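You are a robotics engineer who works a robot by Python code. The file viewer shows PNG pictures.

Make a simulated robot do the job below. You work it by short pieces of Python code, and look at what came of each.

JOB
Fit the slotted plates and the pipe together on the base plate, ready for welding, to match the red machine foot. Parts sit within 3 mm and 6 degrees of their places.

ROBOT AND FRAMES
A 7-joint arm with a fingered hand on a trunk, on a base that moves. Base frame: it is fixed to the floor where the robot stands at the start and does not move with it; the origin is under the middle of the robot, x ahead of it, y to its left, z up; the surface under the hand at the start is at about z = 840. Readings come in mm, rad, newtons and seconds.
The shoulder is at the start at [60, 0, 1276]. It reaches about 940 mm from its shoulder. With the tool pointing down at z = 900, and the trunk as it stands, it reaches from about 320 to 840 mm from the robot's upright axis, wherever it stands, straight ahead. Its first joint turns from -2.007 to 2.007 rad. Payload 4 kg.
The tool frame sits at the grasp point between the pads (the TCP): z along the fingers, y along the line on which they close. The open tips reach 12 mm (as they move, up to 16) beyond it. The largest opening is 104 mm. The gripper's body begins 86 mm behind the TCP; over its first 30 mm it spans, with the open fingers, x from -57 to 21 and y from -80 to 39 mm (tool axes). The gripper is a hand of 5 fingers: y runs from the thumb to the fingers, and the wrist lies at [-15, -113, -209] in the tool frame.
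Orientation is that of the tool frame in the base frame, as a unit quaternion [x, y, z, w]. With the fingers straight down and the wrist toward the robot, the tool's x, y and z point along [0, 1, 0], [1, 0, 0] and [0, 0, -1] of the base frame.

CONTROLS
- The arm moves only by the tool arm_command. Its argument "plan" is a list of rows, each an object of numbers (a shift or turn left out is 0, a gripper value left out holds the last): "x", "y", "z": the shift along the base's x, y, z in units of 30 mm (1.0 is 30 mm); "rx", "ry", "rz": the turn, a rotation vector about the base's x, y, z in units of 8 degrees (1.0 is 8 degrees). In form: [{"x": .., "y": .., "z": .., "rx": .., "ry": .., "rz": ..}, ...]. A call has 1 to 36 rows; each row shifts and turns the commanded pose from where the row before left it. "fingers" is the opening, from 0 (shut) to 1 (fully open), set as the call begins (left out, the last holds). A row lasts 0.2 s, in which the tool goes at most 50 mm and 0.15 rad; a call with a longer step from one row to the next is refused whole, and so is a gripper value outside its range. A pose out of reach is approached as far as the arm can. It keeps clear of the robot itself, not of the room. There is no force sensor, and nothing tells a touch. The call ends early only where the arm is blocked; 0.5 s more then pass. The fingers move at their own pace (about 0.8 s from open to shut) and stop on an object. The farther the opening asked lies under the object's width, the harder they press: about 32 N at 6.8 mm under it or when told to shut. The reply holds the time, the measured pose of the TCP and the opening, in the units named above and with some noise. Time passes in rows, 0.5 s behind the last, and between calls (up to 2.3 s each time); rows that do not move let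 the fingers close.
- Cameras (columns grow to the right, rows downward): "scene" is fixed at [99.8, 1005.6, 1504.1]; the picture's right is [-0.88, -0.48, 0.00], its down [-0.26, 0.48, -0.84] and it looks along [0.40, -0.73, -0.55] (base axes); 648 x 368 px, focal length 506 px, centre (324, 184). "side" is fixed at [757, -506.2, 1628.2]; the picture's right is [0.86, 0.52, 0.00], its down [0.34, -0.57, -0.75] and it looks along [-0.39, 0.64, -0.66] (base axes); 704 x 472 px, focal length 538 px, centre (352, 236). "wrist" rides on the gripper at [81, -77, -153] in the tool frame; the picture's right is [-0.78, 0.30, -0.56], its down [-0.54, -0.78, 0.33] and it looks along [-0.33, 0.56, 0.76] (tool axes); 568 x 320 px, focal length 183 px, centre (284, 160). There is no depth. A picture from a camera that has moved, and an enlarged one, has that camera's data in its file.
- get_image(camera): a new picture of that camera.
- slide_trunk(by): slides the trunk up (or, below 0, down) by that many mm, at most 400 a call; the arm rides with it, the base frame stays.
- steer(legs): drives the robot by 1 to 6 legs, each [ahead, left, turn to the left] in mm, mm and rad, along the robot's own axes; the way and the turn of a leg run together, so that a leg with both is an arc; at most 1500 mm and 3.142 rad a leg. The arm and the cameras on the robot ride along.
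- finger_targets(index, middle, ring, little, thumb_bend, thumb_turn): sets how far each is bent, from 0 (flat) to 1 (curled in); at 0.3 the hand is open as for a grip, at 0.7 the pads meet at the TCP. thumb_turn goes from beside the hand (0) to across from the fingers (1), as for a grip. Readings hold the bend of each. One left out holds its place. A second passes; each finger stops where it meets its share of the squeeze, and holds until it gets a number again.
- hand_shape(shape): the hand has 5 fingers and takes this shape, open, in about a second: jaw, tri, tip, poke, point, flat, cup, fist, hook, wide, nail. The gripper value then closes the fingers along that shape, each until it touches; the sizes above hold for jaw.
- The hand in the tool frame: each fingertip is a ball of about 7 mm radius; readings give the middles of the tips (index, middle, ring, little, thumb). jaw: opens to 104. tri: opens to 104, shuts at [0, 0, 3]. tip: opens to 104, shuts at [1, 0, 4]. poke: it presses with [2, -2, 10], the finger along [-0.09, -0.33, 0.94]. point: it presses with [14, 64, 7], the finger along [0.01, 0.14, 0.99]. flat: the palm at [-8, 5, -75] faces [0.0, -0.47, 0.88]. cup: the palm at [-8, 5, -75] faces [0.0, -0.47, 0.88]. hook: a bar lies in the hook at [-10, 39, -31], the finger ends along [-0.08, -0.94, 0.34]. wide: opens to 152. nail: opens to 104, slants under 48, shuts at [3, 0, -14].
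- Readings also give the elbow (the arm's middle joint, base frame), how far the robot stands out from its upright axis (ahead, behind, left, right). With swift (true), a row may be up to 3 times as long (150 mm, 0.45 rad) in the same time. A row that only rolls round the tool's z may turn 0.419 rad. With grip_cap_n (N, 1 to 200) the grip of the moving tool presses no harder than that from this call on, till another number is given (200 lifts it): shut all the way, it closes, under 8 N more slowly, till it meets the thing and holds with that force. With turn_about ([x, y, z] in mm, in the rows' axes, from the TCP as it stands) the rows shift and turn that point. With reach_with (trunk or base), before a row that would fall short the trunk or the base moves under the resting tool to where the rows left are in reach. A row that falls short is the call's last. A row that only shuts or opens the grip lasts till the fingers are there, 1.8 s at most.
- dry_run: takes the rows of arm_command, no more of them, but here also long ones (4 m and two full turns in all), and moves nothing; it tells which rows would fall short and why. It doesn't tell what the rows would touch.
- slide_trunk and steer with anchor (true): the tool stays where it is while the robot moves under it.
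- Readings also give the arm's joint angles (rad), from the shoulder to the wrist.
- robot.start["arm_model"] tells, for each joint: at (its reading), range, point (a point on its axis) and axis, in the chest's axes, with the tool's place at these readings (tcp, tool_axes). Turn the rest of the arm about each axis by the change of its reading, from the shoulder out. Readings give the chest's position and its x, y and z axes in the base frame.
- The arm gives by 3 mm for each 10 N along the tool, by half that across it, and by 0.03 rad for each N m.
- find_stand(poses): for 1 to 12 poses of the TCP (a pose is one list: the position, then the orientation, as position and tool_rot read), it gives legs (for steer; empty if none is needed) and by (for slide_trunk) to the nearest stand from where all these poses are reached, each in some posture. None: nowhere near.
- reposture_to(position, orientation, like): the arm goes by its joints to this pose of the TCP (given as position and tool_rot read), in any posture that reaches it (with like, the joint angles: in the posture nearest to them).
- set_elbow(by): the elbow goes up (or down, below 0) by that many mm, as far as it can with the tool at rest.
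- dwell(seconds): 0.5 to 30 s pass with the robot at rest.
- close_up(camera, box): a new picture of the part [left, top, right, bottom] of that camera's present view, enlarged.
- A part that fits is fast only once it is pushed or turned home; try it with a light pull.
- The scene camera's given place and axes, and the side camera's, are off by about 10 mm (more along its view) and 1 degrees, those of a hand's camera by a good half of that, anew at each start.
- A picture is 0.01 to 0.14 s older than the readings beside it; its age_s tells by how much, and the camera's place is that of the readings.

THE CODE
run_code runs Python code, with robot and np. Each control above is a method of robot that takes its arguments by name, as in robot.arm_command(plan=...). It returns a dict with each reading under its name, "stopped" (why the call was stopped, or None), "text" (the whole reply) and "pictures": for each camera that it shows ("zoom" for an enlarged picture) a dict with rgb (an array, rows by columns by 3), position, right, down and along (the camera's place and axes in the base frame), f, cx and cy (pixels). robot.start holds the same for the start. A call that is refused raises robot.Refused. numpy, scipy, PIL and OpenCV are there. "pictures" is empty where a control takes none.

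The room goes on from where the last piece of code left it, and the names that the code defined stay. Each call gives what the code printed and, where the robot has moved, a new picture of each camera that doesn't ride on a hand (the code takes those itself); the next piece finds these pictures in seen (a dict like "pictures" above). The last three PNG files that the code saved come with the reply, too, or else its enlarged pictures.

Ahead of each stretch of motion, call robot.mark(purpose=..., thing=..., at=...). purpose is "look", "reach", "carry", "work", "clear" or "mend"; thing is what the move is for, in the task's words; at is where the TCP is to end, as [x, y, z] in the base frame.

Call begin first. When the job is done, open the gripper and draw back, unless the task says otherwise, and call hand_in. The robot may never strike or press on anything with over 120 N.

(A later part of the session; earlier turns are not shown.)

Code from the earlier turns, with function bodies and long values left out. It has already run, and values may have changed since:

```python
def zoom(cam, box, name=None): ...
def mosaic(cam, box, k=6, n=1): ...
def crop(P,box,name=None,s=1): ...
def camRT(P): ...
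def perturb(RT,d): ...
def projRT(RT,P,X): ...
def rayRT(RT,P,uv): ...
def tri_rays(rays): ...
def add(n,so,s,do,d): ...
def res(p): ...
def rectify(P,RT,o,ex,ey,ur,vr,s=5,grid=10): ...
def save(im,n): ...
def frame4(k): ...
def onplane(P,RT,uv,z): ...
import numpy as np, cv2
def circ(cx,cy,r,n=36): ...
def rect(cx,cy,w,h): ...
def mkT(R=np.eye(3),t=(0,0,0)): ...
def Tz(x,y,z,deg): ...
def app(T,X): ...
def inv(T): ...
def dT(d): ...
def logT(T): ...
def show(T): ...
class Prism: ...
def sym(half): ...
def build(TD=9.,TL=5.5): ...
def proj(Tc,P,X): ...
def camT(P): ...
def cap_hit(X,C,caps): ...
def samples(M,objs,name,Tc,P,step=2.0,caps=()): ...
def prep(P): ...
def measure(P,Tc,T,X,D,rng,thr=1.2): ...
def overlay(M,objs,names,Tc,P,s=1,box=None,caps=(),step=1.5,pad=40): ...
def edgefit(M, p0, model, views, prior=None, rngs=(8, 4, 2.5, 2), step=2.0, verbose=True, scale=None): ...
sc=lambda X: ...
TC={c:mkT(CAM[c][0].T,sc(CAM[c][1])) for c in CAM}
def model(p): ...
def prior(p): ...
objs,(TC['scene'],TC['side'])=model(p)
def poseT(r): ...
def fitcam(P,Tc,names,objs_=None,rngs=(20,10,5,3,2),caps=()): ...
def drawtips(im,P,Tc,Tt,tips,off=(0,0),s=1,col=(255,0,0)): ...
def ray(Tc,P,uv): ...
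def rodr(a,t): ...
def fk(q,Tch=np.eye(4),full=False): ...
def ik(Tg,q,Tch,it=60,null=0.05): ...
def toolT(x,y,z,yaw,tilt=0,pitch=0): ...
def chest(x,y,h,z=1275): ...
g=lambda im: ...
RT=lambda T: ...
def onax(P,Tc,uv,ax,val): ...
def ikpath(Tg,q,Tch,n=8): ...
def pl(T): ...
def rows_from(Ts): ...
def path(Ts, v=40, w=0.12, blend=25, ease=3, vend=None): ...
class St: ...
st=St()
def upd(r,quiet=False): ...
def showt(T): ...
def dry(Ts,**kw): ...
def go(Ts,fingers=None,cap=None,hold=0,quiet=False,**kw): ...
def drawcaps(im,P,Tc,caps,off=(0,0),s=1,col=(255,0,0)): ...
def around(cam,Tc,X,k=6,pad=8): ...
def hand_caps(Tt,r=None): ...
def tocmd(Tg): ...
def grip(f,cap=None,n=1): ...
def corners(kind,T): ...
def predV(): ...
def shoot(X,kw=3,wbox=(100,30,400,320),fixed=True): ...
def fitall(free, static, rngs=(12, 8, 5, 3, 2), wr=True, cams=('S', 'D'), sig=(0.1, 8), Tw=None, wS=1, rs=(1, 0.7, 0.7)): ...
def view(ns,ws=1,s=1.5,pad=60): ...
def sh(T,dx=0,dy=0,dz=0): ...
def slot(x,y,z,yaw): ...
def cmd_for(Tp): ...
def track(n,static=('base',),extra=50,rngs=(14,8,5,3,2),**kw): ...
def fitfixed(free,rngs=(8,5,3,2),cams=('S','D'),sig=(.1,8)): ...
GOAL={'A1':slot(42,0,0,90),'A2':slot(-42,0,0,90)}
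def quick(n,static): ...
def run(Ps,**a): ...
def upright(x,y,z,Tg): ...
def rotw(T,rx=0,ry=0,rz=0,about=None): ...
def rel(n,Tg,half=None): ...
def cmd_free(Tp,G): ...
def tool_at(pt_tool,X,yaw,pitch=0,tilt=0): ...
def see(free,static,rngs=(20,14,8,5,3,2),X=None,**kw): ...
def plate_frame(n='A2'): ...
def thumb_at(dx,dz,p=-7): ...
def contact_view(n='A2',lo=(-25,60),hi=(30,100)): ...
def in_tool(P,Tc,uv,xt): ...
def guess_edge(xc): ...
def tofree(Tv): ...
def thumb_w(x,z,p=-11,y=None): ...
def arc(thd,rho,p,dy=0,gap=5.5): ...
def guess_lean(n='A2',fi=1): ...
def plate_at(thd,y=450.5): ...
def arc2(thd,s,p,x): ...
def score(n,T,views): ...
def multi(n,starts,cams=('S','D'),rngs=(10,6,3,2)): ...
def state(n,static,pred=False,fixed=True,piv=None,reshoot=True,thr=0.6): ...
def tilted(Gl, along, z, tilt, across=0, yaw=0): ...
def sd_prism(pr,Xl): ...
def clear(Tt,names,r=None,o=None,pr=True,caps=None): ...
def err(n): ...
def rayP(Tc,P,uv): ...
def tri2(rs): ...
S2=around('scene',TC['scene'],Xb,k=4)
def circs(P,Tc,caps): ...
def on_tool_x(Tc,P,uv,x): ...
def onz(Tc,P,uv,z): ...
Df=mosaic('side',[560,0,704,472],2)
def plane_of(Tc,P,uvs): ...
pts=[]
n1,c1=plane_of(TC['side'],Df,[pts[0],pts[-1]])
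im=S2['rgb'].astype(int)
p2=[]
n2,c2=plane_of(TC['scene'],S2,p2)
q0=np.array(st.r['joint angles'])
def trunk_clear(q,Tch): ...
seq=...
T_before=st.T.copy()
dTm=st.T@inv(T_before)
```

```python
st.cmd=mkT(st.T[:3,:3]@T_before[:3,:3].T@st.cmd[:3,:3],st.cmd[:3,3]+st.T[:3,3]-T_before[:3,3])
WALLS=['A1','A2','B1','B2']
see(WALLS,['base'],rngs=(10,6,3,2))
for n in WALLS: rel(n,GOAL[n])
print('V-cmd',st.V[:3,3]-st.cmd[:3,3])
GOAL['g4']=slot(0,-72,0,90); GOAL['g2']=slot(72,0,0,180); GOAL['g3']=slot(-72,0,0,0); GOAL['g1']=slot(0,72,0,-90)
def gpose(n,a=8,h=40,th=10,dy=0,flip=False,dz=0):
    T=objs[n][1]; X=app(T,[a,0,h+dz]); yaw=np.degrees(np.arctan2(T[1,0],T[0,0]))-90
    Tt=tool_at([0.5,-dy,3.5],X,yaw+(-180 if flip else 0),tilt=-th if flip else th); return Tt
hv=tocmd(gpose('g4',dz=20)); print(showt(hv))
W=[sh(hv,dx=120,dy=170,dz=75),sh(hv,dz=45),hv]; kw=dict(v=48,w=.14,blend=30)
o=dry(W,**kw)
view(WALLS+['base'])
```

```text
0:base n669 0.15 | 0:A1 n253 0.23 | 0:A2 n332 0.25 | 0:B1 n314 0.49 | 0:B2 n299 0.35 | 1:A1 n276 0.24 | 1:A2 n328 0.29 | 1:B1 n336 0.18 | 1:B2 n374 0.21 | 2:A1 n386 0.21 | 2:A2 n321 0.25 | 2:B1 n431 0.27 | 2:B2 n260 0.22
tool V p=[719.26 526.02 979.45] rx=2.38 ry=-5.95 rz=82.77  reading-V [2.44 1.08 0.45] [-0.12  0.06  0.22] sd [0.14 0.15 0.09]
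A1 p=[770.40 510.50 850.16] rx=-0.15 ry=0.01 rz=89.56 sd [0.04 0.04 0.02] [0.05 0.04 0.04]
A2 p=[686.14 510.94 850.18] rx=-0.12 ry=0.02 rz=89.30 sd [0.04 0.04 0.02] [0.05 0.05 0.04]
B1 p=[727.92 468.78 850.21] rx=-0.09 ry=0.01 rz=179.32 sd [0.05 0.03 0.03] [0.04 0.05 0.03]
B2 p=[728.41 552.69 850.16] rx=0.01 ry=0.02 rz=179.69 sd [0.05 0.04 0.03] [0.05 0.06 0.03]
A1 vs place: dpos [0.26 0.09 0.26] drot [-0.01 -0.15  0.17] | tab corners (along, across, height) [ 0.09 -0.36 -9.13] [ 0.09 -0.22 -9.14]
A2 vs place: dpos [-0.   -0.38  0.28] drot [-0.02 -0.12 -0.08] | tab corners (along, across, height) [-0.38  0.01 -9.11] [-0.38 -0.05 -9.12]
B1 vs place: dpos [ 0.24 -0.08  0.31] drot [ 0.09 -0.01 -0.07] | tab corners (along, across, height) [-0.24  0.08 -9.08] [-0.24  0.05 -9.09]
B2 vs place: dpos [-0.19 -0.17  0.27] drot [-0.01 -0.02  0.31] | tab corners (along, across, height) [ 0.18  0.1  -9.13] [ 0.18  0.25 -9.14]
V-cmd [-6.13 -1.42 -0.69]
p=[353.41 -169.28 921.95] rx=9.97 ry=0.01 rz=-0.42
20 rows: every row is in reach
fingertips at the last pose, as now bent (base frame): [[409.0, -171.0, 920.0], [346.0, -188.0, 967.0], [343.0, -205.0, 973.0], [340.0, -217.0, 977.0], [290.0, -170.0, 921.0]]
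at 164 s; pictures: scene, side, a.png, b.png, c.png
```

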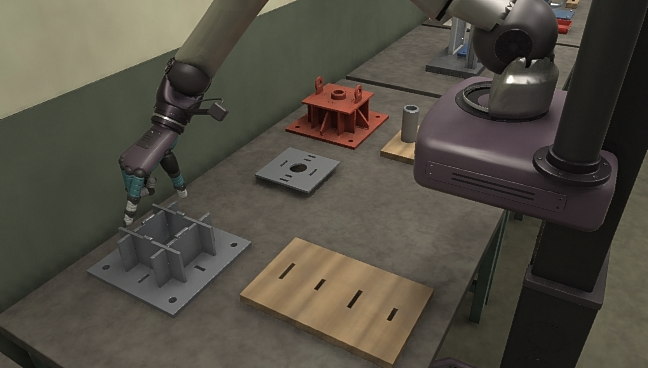

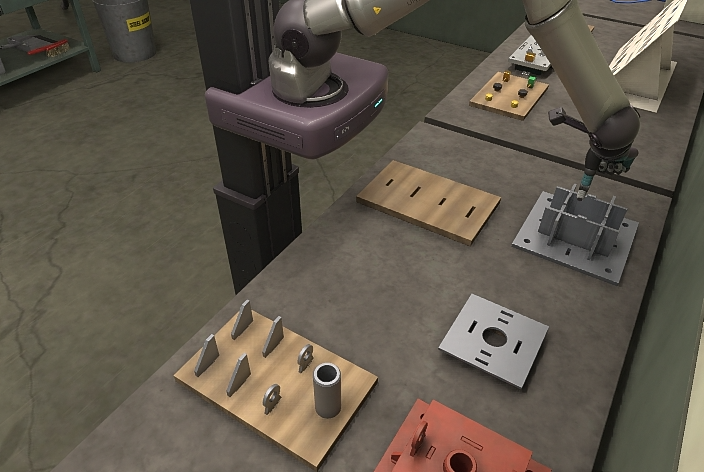

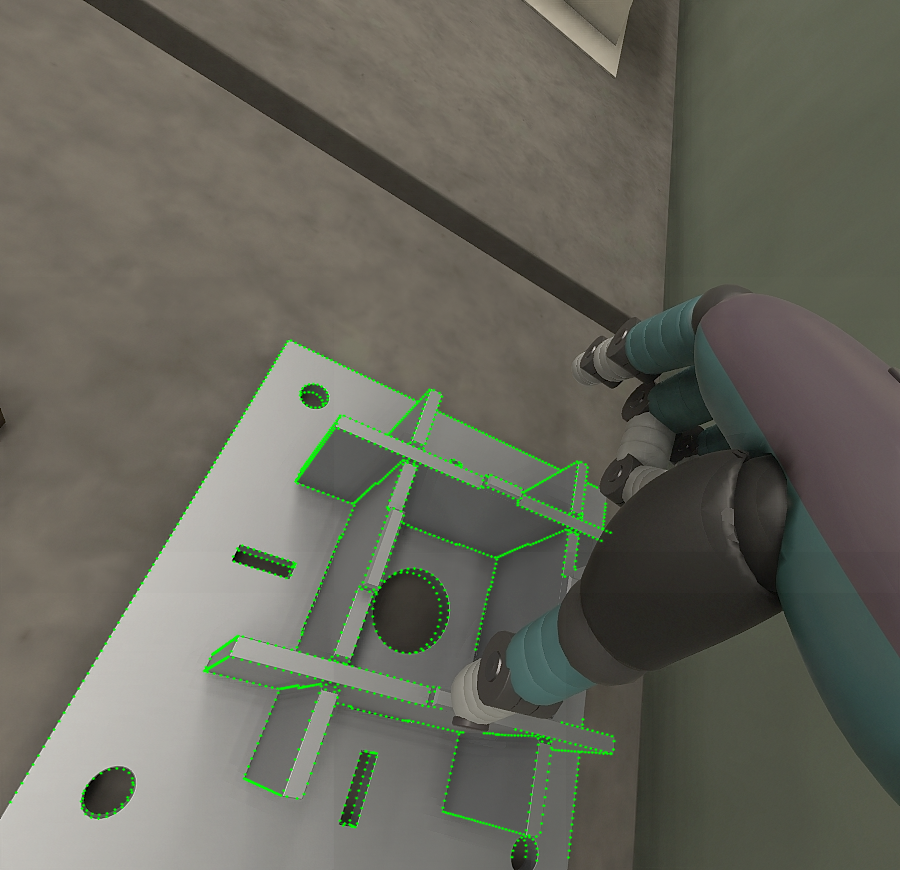

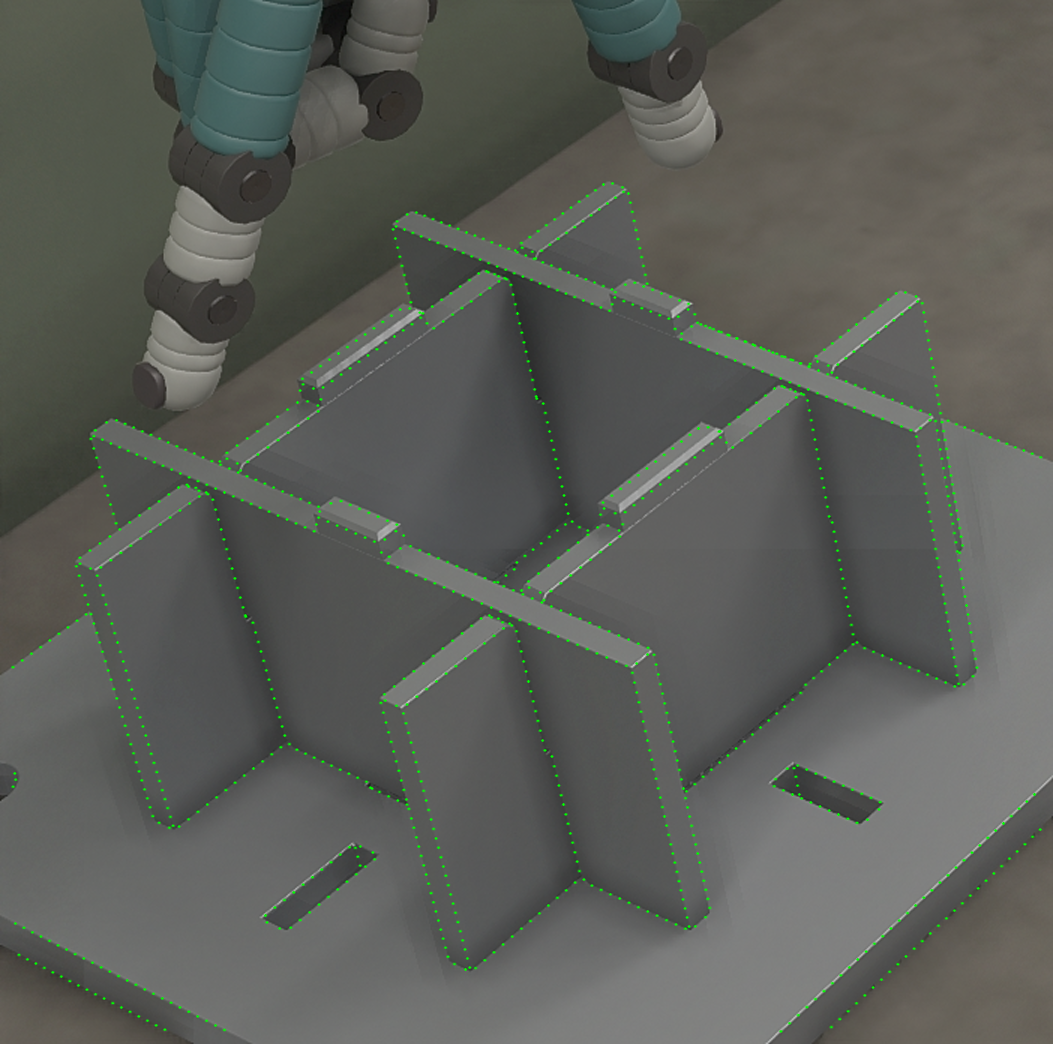

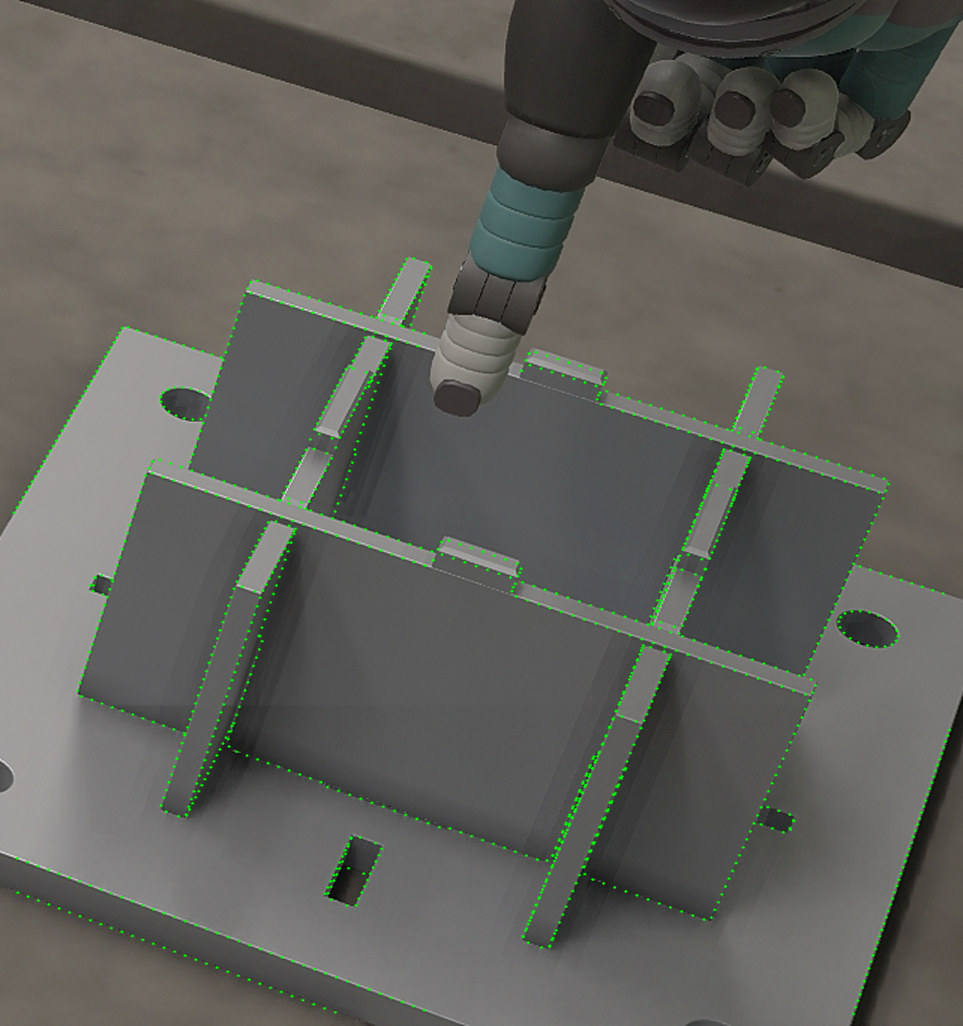

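```python
go(W,fingers=0.3,**kw)
def seer(free,static,X): 
    shoot(X); fitall(free,static,rngs=(16,10,6,3,2),cams=('D',))
RK=['r','g1','g2','g3','l1','l2','P']
seer([],RK+['g4'],corners(*objs['g4'])); print('V-cmd',st.V[:3,3]-st.cmd[:3,3])
view(RK+['g4'],s=2)
```

```text
t=168.7 stopped: None | TCP p=[350.00 -171.10 920.30] rx=9.82 ry=-0.19 rz=-0.59 | grip 32.1 bend [0.57, 0.93, 0.95, 0.97, 0.56, 1.0]
   tips [[0.6, 23.7, 3.2], [-9.4, -4.5, -46.0], [-25.3, -7.1, -54.5], [-35.9, -8.8, -62.6], [0.5, -24.8, 3.6]] 
   q [1.3, 1.117, -0.316, 1.611, -1.916, -1.038, 0.761] trunk [-856.0, 134.0] base [162.8, 241.3, -0.003]
   20 rows; measured-commanded [-3.41 -1.82 -1.65] [-0.16 -0.2  -0.17]
0:r n372 0.15 | 0:g1 n149 0.91 | 0:g2 n155 0.39 | 0:g3 n179 0.32 | 0:l1 n141 0.55 | 0:l2 n60 0.28 | 0:P n344 0.45 | 0:g4 n149 0.25
tool V p=[348.26 -174.23 920.54] rx=9.87 ry=-0.24 rz=-0.76  reading-V [ 1.74  3.13 -0.24] [-0.05  0.04  0.18] sd [0.13 0.11 0.04]
V-cmd [-5.15 -4.94 -1.41]
at 169 s; pictures: scene, side, a.png, b.png, c.png
```

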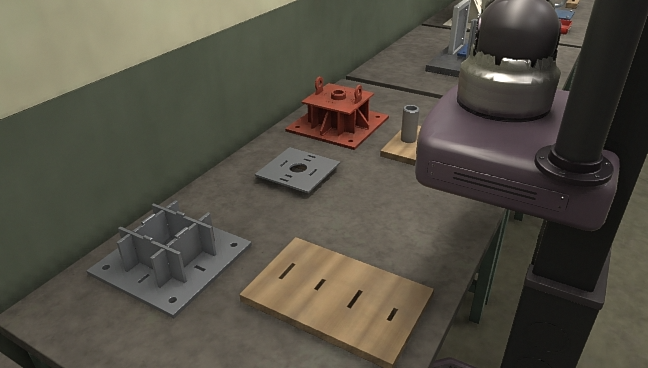

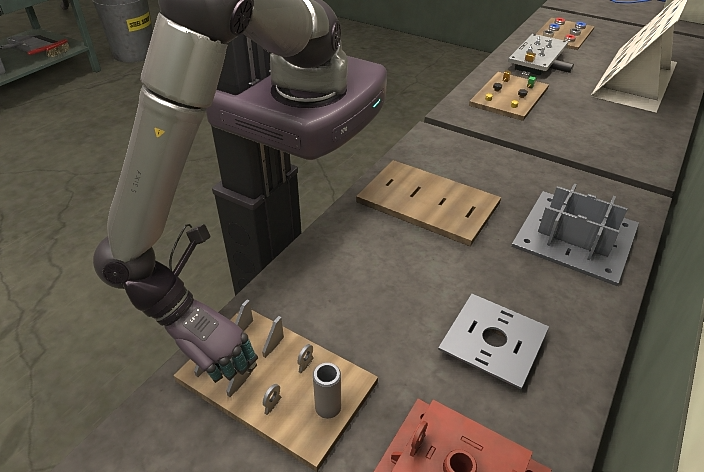

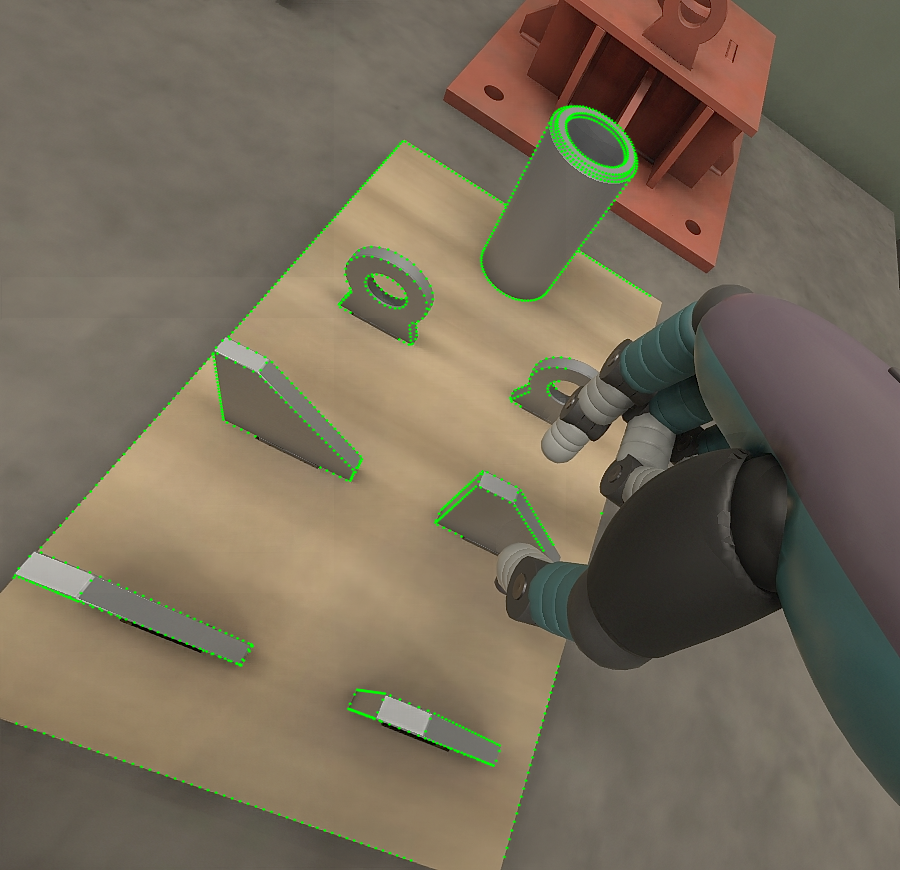

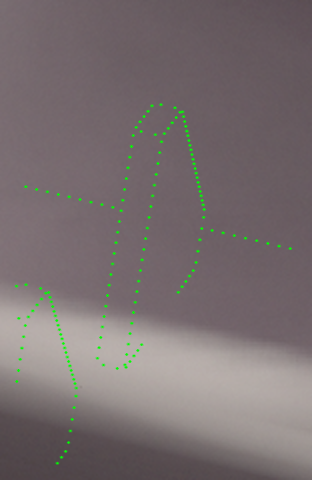

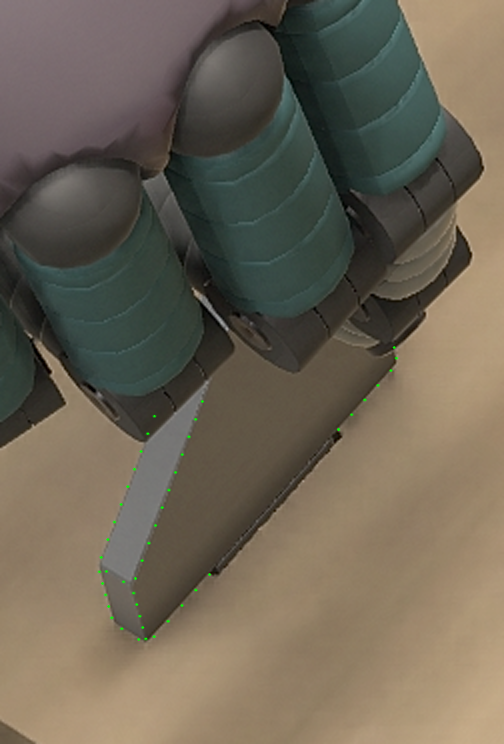

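```python
import io,contextlib
def state2(n,static,cams=('S','D'),pred=True,thr=0.55,reshoot=True,sig=(0.1,8)):
    if pred: objs[n]=(objs[n][0],predV()@st.G)
    if reshoot: shoot(np.vstack([corners(*objs[n]),predV()[:3,3]+[0,0,40]]))
    with contextlib.redirect_stdout(io.StringIO()): fitall([],list(static),rngs=(16,10,6,3),cams=())
    T=(st.V@st.G) if pred else objs[n][1]; pv=app(st.V,[0,-2,3])
    S=[T]+[rotw(T,*(a*T[:3,j]),about=pv) for j in (0,1,2) for a in (-4,4)]
    sc_=multi(n,S,cams)
    if sc_<thr:
        rs=np.random.RandomState(0)
        for sg in (4,9):
            S=[objs[n][1]]+[sh(rotw(T,*(rs.randn(3)*sg),about=pv),*rs.randn(3)) for _ in range(24)]
            sc_=multi(n,S,cams,rngs=(16,10,6,3,2))
            if sc_>=thr: break
    fitall([n],list(static),rngs=(3,2,2),cams=cams,Tw=st.Tw,sig=sig)
    G_=inv(st.V)@objs[n][1]; d=logT(inv(st.G)@G_); print('in hand',show(G_),' change',np.degrees(d[:3]),d[3:],' pinch at',app(inv(G_),[0.5,-2,3.5])); st.G=G_; st.score=sc_
    if n in GOAL and np.linalg.norm((objs[n][1]-GOAL[n])[:2,3])<40: rel(n,GOAL[n])
go([tocmd(gpose('g4',dy=1.8))],v=12,ease=2)
grip(0.01,cap=12)
st.G=inv(predV())@objs['g4'][1]
state2('g4',RK,cams=('D',),pred=False); view(RK+['g4'],s=2)
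```

```text
t=169.8 stopped: None | TCP p=[351.60 -167.80 902.00] rx=10.46 ry=0.13 rz=-0.56 | grip 32.1 bend [0.57, 0.93, 0.95, 0.97, 0.56, 1.0]
   tips [[0.6, 23.7, 3.2], [-9.4, -4.5, -46.0], [-25.3, -7.1, -54.5], [-35.9, -8.8, -62.6], [0.5, -24.8, 3.6]] 
   q [1.3, 1.161, -0.309, 1.593, -1.899, -1.025, 0.747] trunk [-856.0, 134.0] base [162.8, 241.3, -0.003]
   4 rows; measured-commanded [-2.63 -2.01 -0.66] [ 0.35 -0.12 -0.16]
t=171.9 stopped: None | TCP p=[351.00 -166.30 901.30] rx=10.39 ry=0.22 rz=-0.63 | grip 1.5 bend [0.69, 0.97, 0.99, 1.0, 0.68, 1.0]
   tips [[8.3, 6.9, 5.6], [-9.4, -3.9, -53.2], [-24.9, -6.3, -61.6], [-35.7, -8.4, -66.4], [1.8, -8.5, 2.6]] 
   q [1.3, 1.162, -0.309, 1.592, -1.897, -1.025, 0.745] trunk [-856.0, 134.0] base [162.8, 241.3, -0.003]
scores [0.8  0.8  0.8  0.79 0.54 0.54 0.5 ]
0:r n355 0.21 | 0:g1 n104 0.62 | 0:g2 n155 0.51 | 0:g3 n155 0.40 | 0:l1 n141 0.55 | 0:l2 n56 0.26 | 0:P n330 0.43 | 0:g4 n112 0.38 | 1:g4 n42 0.45
tool V p=[349.44 -170.64 901.08] rx=10.30 ry=0.01 rz=-0.81  reading-V [1.56 4.34 0.22] [0.09 0.21 0.17] sd [0.12 0.11 0.04]
g4 p=[347.51 -177.45 858.83] rx=1.58 ry=1.00 rz=92.55 sd [0.16 0.2  0.17] [0.11 0.09 0.17]
in hand p=[-14.27 -1.83 40.34] rx=-177.82 ry=-11.28 rz=-3.42  change [1.76 0.95 3.46] [4.05 0.91 0.76]  pinch at [ 7.27  0.78 39.02]
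at 172 s; pictures: scene, side, a.png, b.png, c.png
```

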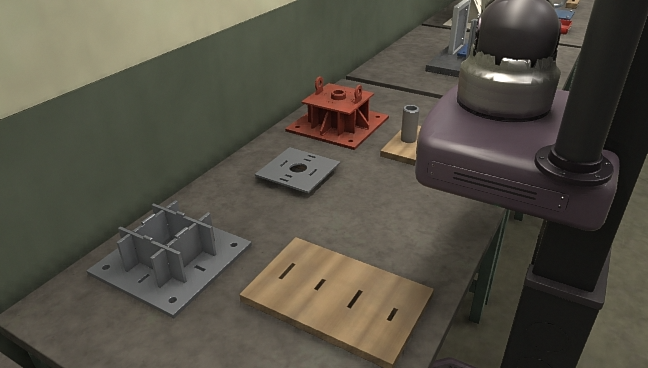

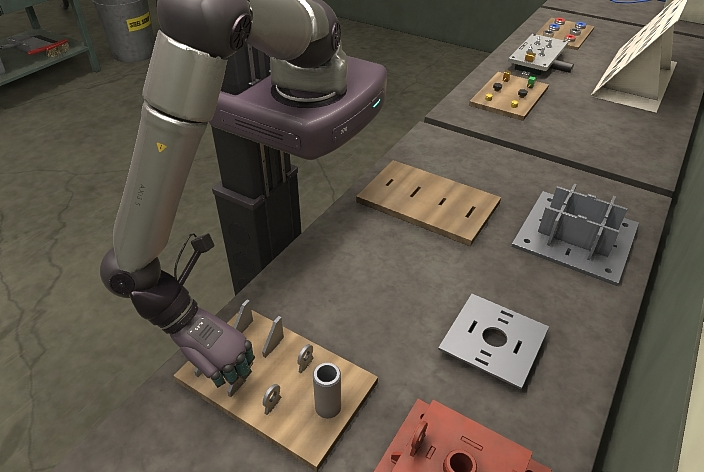

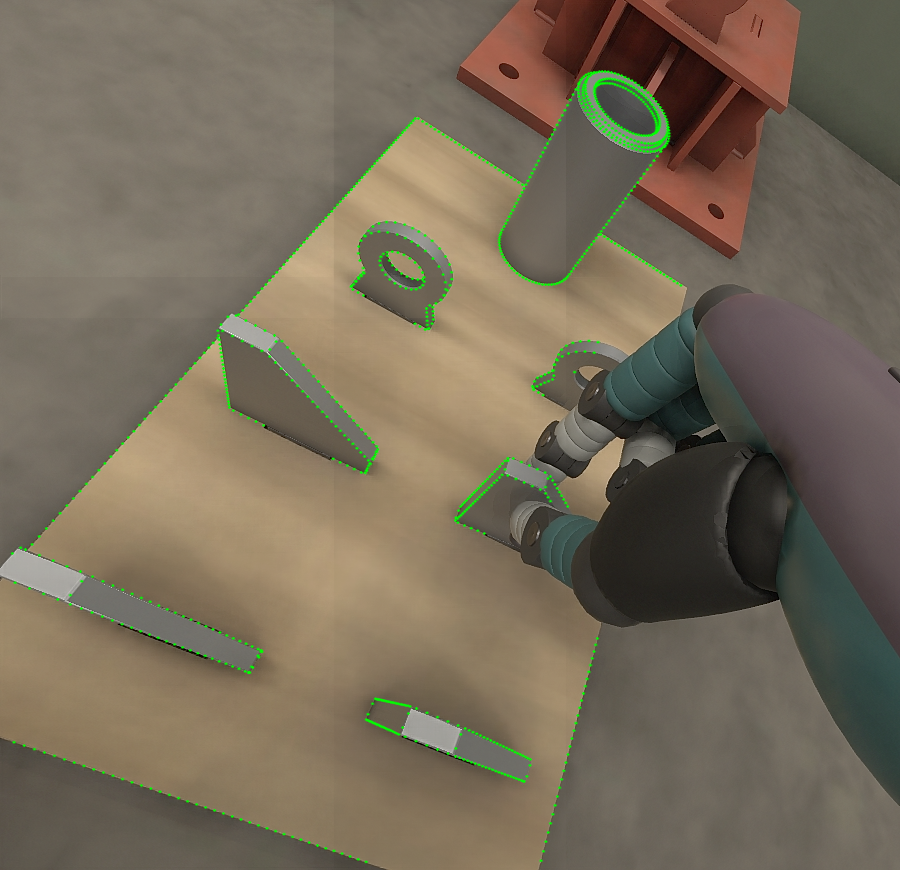

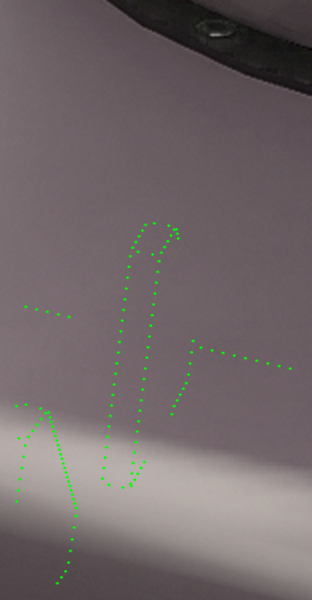

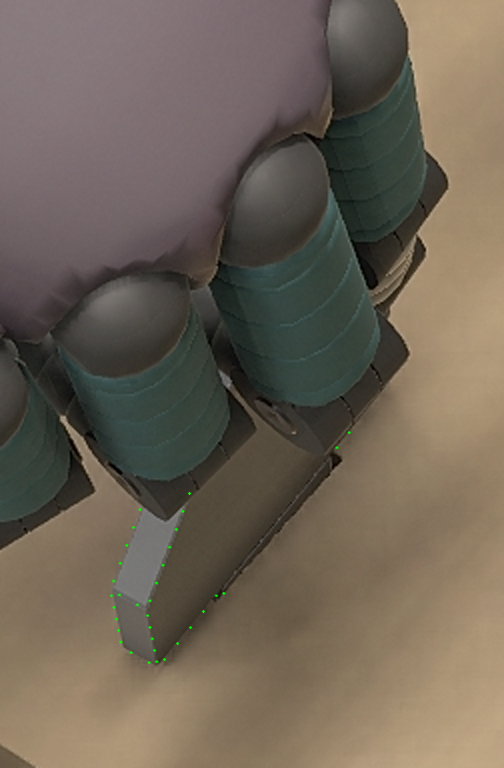

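```python
grip(0.13)
grip(0.01,cap=5)
state2('g4',RK,cams=('D',),pred=False)
P=mosaic('wrist',[240,130,340,230],6); save(P['rgb'],'a.png')
```

```text
t=173.3 stopped: None | TCP p=[350.80 -168.60 901.90] rx=10.46 ry=0.13 rz=-0.56 | grip 12.1 bend [0.64, 0.93, 0.95, 0.97, 0.65, 1.0]
   tips [[1.0, 13.5, 3.9], [-8.8, -4.5, -46.4], [-24.8, -7.5, -56.3], [-36.2, -10.1, -62.9], [-0.3, -15.7, 3.3]] 
   q [1.3, 1.162, -0.309, 1.592, -1.899, -1.025, 0.747] trunk [-856.0, 134.0] base [162.8, 241.4, -0.003]
t=174.4 stopped: None | TCP p=[350.80 -168.60 901.70] rx=10.46 ry=0.13 rz=-0.56 | grip 1.6 bend [0.69, 0.95, 0.97, 0.98, 0.68, 1.0]
   tips [[0.6, 6.0, 4.3], [-8.4, -3.4, -50.0], [-24.6, -6.7, -57.7], [-35.9, -7.9, -64.3], [-0.1, -10.0, 1.9]] 
   q [1.3, 1.162, -0.309, 1.592, -1.899, -1.025, 0.747] trunk [-856.0, 134.0] base [162.8, 241.3, -0.003]
scores [0.78 0.78 0.78 0.78 0.78 0.78 0.78]
0:r n353 0.21 | 0:g1 n104 0.55 | 0:g2 n155 0.53 | 0:g3 n153 0.38 | 0:l1 n139 0.56 | 0:l2 n65 0.26 | 0:P n332 0.42 | 0:g4 n117 0.40 | 1:g4 n39 0.34
tool V p=[349.47 -170.51 901.23] rx=10.31 ry=0.02 rz=-0.78  reading-V [1.33 1.91 0.47] [0.15 0.11 0.22] sd [0.12 0.11 0.04]
g4 p=[347.51 -177.29 858.50] rx=1.00 ry=0.04 rz=92.23 sd [0.16 0.19 0.2 ] [0.11 0.09 0.17]
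in hand p=[-14.35 -1.85 40.82] rx=-178.47 ry=-10.34 rz=-3.05  change [-0.59 -0.95 -0.33] [ 0.02  0.01 -0.48]  pinch at [ 7.9   0.41 39.38]
at 174 s; pictures: scene, side, a.png
```

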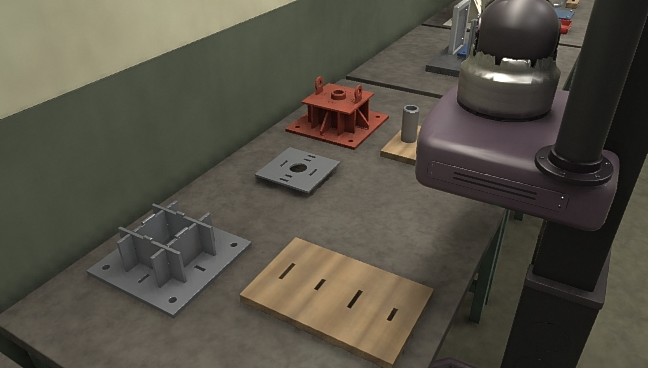

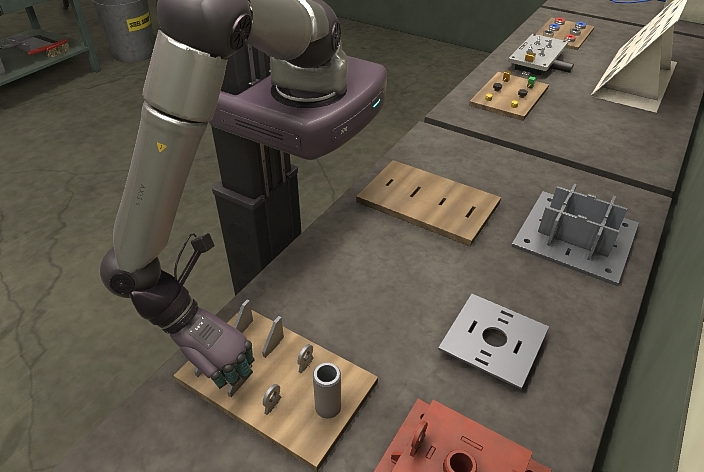

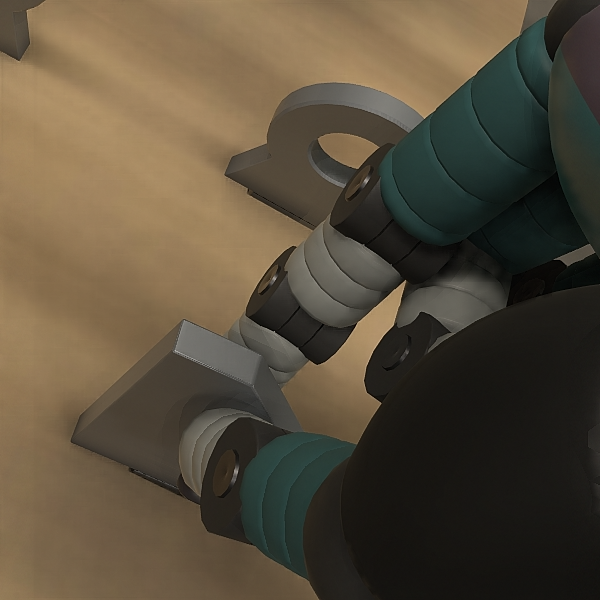

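```python
robot.mark(purpose='carry',thing='gusset plate',at=[733,447,893])
go([sh(st.cmd,dz=14)],v=5,ease=2)
state2('g4',RK,cams=('D',)); view(RK+['g4'],s=2)
```

```text
t=175.8 stopped: None | TCP p=[350.70 -168.10 914.20] rx=10.46 ry=0.13 rz=-0.56 | grip 1.7 bend [0.69, 1.0, 1.0, 1.0, 0.68, 1.0]
   tips [[0.6, 6.0, 4.3], [-8.0, -3.1, -57.3], [-25.2, -5.7, -63.8], [-37.2, -6.7, -69.4], [-0.1, -10.0, 1.9]] 
   q [1.292, 1.129, -0.321, 1.609, -1.911, -1.04, 0.761] trunk [-856.0, 134.0] base [162.8, 241.3, -0.003]
   5 rows; measured-commanded [-3.53 -2.31 -2.46] [ 0.35 -0.12 -0.16]
scores [0.83 0.83 0.83 0.83 0.83 0.83 0.83]
0:r n374 0.22 | 0:g1 n115 0.61 | 0:g2 n155 0.47 | 0:g3 n159 0.36 | 0:l1 n138 0.48 | 0:l2 n66 0.25 | 0:P n341 0.42 | 0:g4 n132 0.29 | 1:g4 n74 0.49
tool V p=[349.16 -170.82 915.03] rx=10.35 ry=0.01 rz=-0.75  reading-V [ 1.54  2.72 -0.83] [0.11 0.12 0.2 ] sd [0.14 0.12 0.04]
g4 p=[346.75 -176.35 871.81] rx=1.83 ry=-1.86 rz=92.60 sd [0.11 0.15 0.13] [0.08 0.06 0.12]
in hand p=[-13.23 -2.33 41.52] rx=-177.57 ry=-8.47 rz=-3.39  change [ 0.85 -1.85  0.4 ] [ 1.25  0.4  -0.5 ]  pinch at [ 7.94  0.54 39.64]
at 176 s; pictures: scene, side, a.png, b.png, c.png
```

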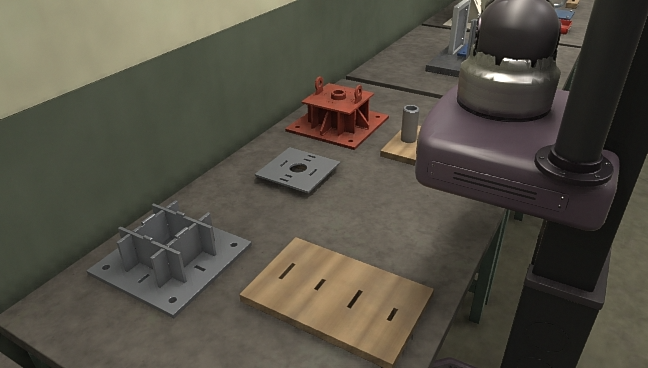

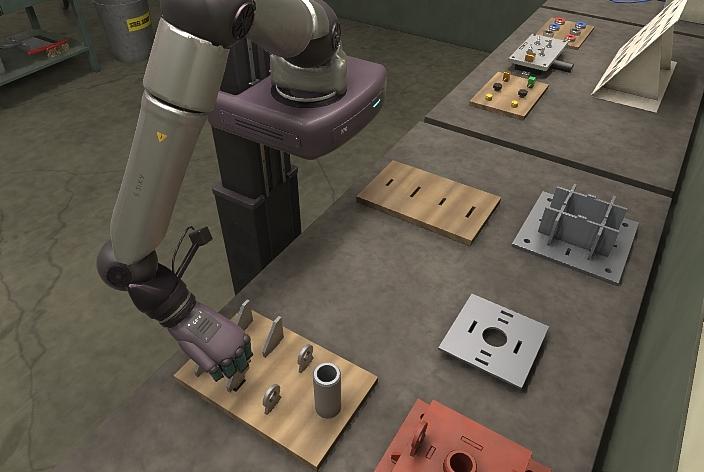

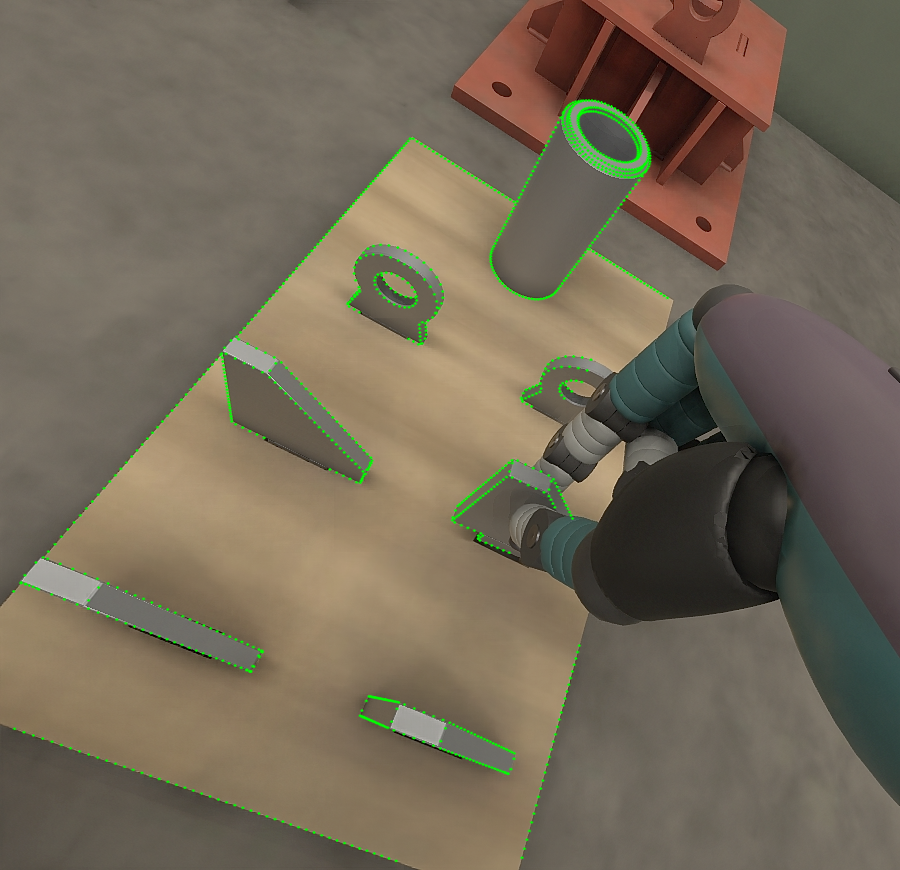

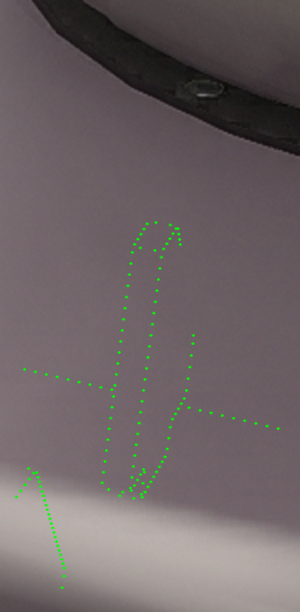

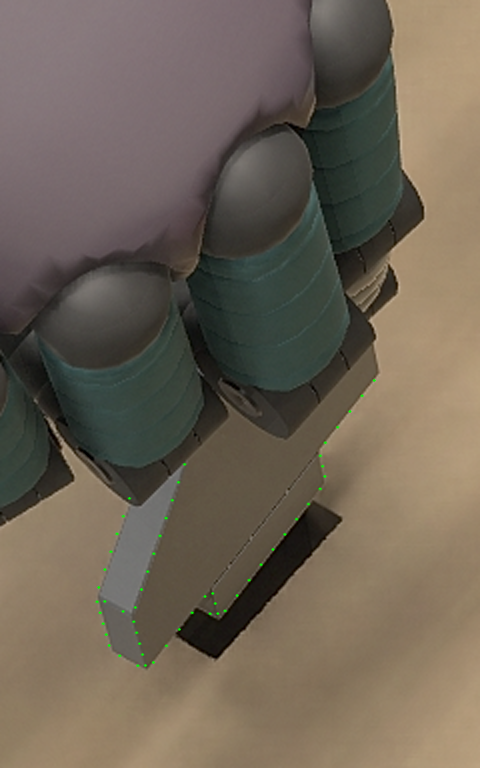

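```python
Gl=GOAL['g4']; st.V0off=st.V[:3,3]-st.cmd[:3,3]
def cmd_b(Tp,offv=(-5.8,-1.2,-0.6)):
    # command for a part pose near the base plate, with the offset seen there
    T=cmd_for(Tp); T[:3,3]+=(st.V[:3,3]-st.cmdV[:3,3])-np.array(offv); return T
W=[cmd_for(Tz(350,-174,935,91)),cmd_for(Tz(470,-10,938,90)),cmd_b(Tz(712,365,900,89.4)),cmd_b(tilted(Gl,-7,22,4))]
kw=dict(v=32,w=.09,ease=4,blend=35)
print(clear(tilted(Gl,0,0,0)@inv(st.G),WALLS))
o=dry(W,**kw)
if 'every row is in reach' in o['text']:
    go(W,**kw)
    state2('g4',['base']+WALLS); print('V-cmd',st.V[:3,3]-st.cmd[:3,3]); view(['g4','base']+WALLS,s=2)
```

```text
A1 clear 2.8 at sphere 4 [  7.  28. -33.]
   A2 clear -0.7 at sphere 67 [  1. -28. -32.]
   B1 clear 9.2 at sphere 6 [  6.  26. -27.]
   B2 clear 93.0 at sphere 67 [  1. -28. -32.]
{'A1': np.float64(2.7680522782556913), 'A2': np.float64(-0.709796768728749), 'B1': np.float64(9.176495299357608), 'B2': np.float64(92.95209661706411)}
28 rows: every row is in reach
fingertips at the last pose, as now bent (base frame): [[738.0, 435.0, 912.0], [725.0, 414.0, 969.0], [720.0, 396.0, 973.0], [720.0, 384.0, 975.0], [721.0, 435.0, 912.0]]
t=182.4 stopped: None | TCP p=[731.40 434.50 916.10] rx=12.08 ry=-1.70 rz=-3.93 | grip 1.7 bend [0.69, 1.0, 1.0, 1.0, 0.68, 1.0]
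   tips [[0.6, 6.0, 4.3], [-8.0, -3.1, -57.3], [-25.2, -5.7, -63.8], [-37.2, -6.7, -69.4], [-0.1, -10.0, 1.9]] 
   q [-0.298, 1.059, 0.063, 1.777, 0.318, -0.419, 0.105] trunk [-856.0, 134.0] base [162.8, 241.3, -0.003]
   28 rows; measured-commanded [-3.   -1.69  0.15] [-0.28 -0.22 -0.19]
scores [0.77 0.77 0.77 0.77 0.77 0.76 0.72]
0:base n641 0.19 | 0:A1 n308 0.33 | 0:A2 n296 0.44 | 0:B1 n397 0.52 | 0:B2 n312 0.51 | 0:g4 n132 0.30 | 1:g4 n52 0.20 | 2:g4 n84 0.28
tool V p=[728.70 434.20 915.48] rx=12.11 ry=-1.79 rz=-3.98  reading-V [2.7  0.3  0.62] [-0.03  0.09  0.05] sd [0.08 0.07 0.05]
g4 p=[726.81 431.34 871.68] rx=1.21 ry=-5.57 rz=91.01 sd [0.09 0.13 0.11] [0.1  0.04 0.1 ]
in hand p=[-12.09 -3.05 42.12] rx=-175.98 ry=-6.35 rz=-4.82  change [ 1.4  -2.04  1.53] [ 1.26  0.64 -0.45]  pinch at [ 8.11  0.69 39.81]
g4 vs place: dpos [-0.47 -7.54 21.79] drot [5.55 1.29 1.69] | tab corners (along, across, height) [-6.57  0.35 11.27] [-6.69  1.03 13.6 ]
V-cmd [-5.7  -1.99 -0.48]
at 182 s; pictures: scene, side, a.png, b.png, c.png
```

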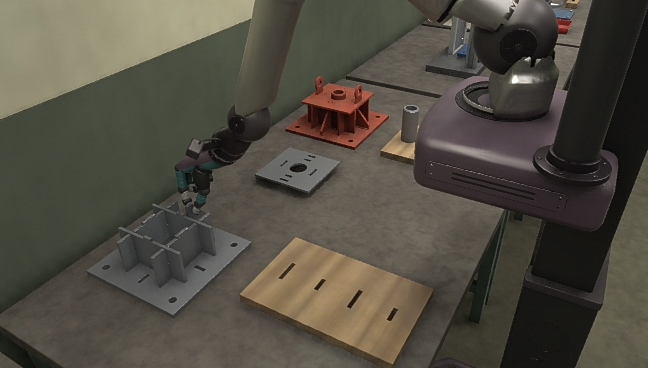

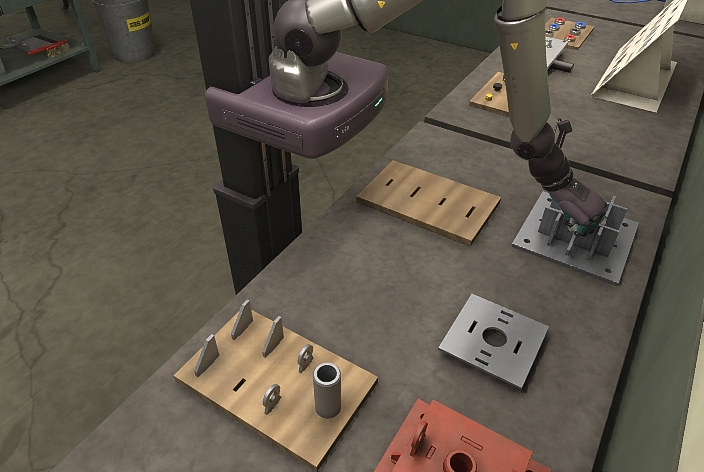

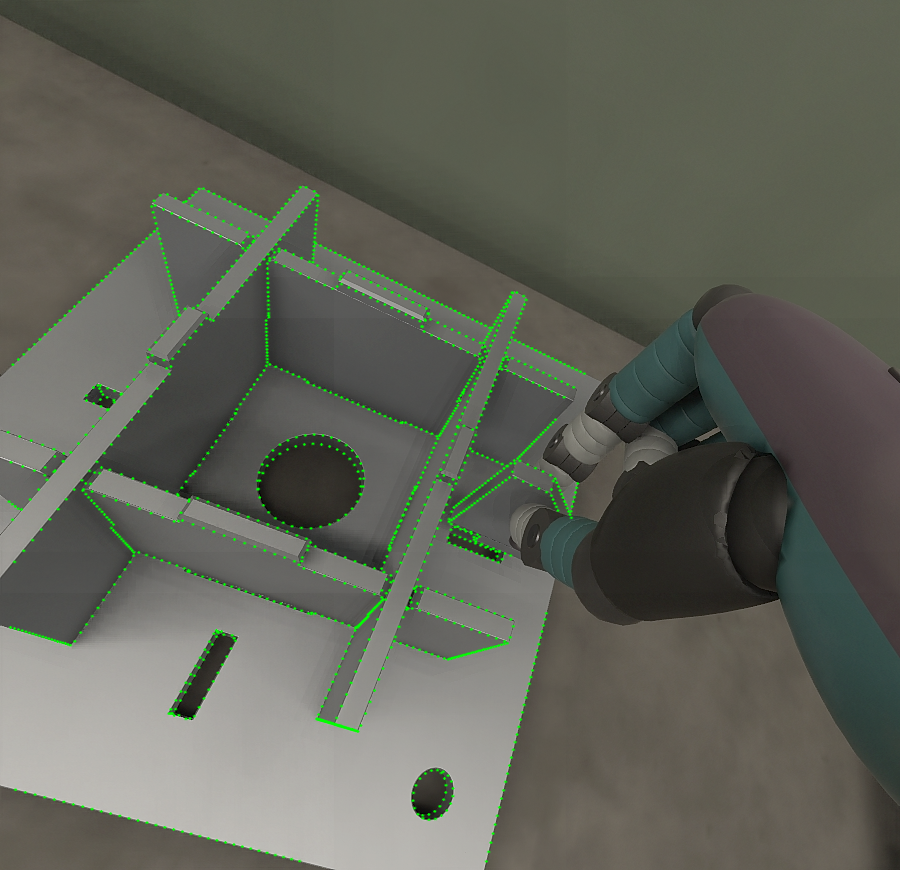

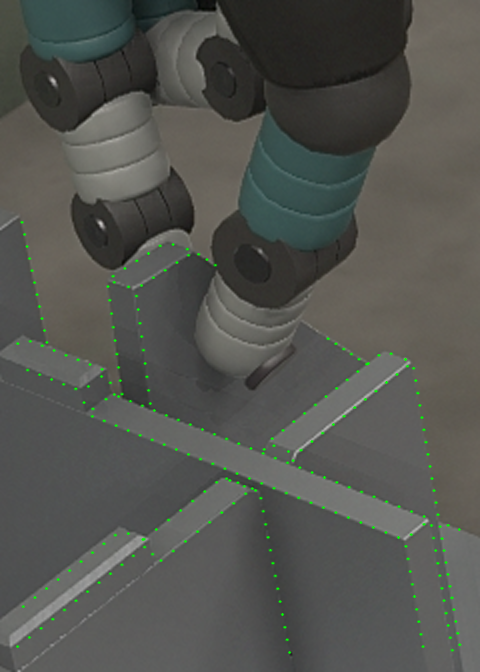

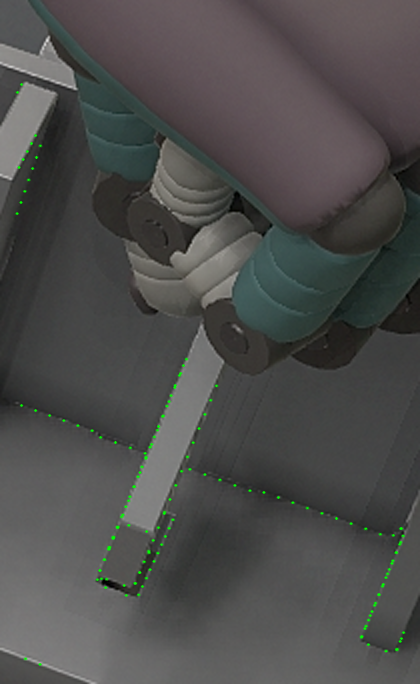

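```python
for nm,us,uw in (('idx PIP',(50,85),(599,399)),('idx DIP',(97,232),(556,443)),('thumb IP',(254,266),(537,537))):
    X,e=tri2([rayP(TC['scene'],st.S,np.array(us)/2),rayP(st.Tw,st.W,uw)]); print(nm,app(inv(st.V),X),e)
print('thumb MCP',on_tool_x(TC['scene'],st.S,np.array([338,88])/2,0),on_tool_x(TC['scene'],st.S,np.array([338,88])/2,3))
X,e=tri2([rayP(TC['scene'],st.S,np.array([338,88])/2),rayP(st.Tw,st.W,(620,575))]); print('MCP',app(inv(st.V),X),e)
def tipcaps(Tt,op=0):
    out=[]
    def chain(pts,rs,n=5):
        for (a,ra),(b,rb) in zip(list(zip(pts,rs))[:-1],list(zip(pts,rs))[1:]):
            for t in np.linspace(0,1,n+1): out.append((np.array(a,float)*(1-t)+np.array(b)*t,ra*(1-t)+rb*t))
    chain([(14,24,-80),(7,19+.55*op,-37),(3.5,11+.85*op,-12),(0.6,6+op,4.3)],[11,10,9,8])
    chain([(4,-25,-95),(1,-26-.5*op,-50),(0,-20.6-.8*op,-19.4),(0,-10-op,2)],[19,12.5,10.4,9])
    for x in (-8.5,-27,-43): chain([(x,25,-77),(x+1,18,-32),(x+2,-4,-38)],[11,10,9])
    return [(app(Tt,c),r_) for c,r_ in out]
for nm,Tp in (('entry',tilted(Gl,1.2,8.6,6)),('mid',tilted(Gl,0,4,4)),('end',tilted(Gl,0,0,0))):
    for roll in (0,2):
        Tt=Tp@dT(np.r_[np.radians(roll),0,0,0,0,0])@inv(st.G)
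        print(nm,roll,{k:round(v,1) for k,v in clear(Tt,WALLS[:3],pr=False,caps=tipcaps(Tt)).items()},'open',{k:round(v,1) for k,v in clear(Tt,WALLS[:3],pr=False,caps=tipcaps(Tt,6)).items()})
```

```text
idx PIP [ 14.33  19.89 -36.34] [1.0, 1.0]
idx DIP [  9.41  14.54 -10.07] [0.4, 0.4]
thumb IP [  8.04 -19.44 -16.4 ] [0.3, 0.3]
thumb MCP [  0.   -28.1  -48.86] [  3.   -30.98 -50.88]
MCP [  2.67 -31.08 -50.94] [0.3, 0.3]
entry 0 {'A1': np.float64(16.5), 'A2': np.float64(7.1), 'B1': np.float64(13.8)} open {'A1': np.float64(12.3), 'A2': np.float64(2.9), 'B1': np.float64(13.3)}
entry 2 {'A1': np.float64(14.1), 'A2': np.float64(9.6), 'B1': np.float64(13.8)} open {'A1': np.float64(9.9), 'A2': np.float64(5.4), 'B1': np.float64(13.3)}
mid 0 {'A1': np.float64(15.1), 'A2': np.float64(5.9), 'B1': np.float64(13.3)} open {'A1': np.float64(11.3), 'A2': np.float64(1.8), 'B1': np.float64(12.7)}
mid 2 {'A1': np.float64(12.5), 'A2': np.float64(8.5), 'B1': np.float64(13.3)} open {'A1': np.float64(8.7), 'A2': np.float64(4.2), 'B1': np.float64(12.8)}
end 0 {'A1': np.float64(13.8), 'A2': np.float64(4.5), 'B1': np.float64(8.9)} open {'A1': np.float64(10.4), 'A2': np.float64(0.5), 'B1': np.float64(9.3)}
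end 2 {'A1': np.float64(11.1), 'A2': np.float64(7.2), 'B1': np.float64(8.9)} open {'A1': np.float64(7.7), 'A2': np.float64(3.2), 'B1': np.float64(9.2)}
at 182 s; pictures: none, as the robot has not moved
```

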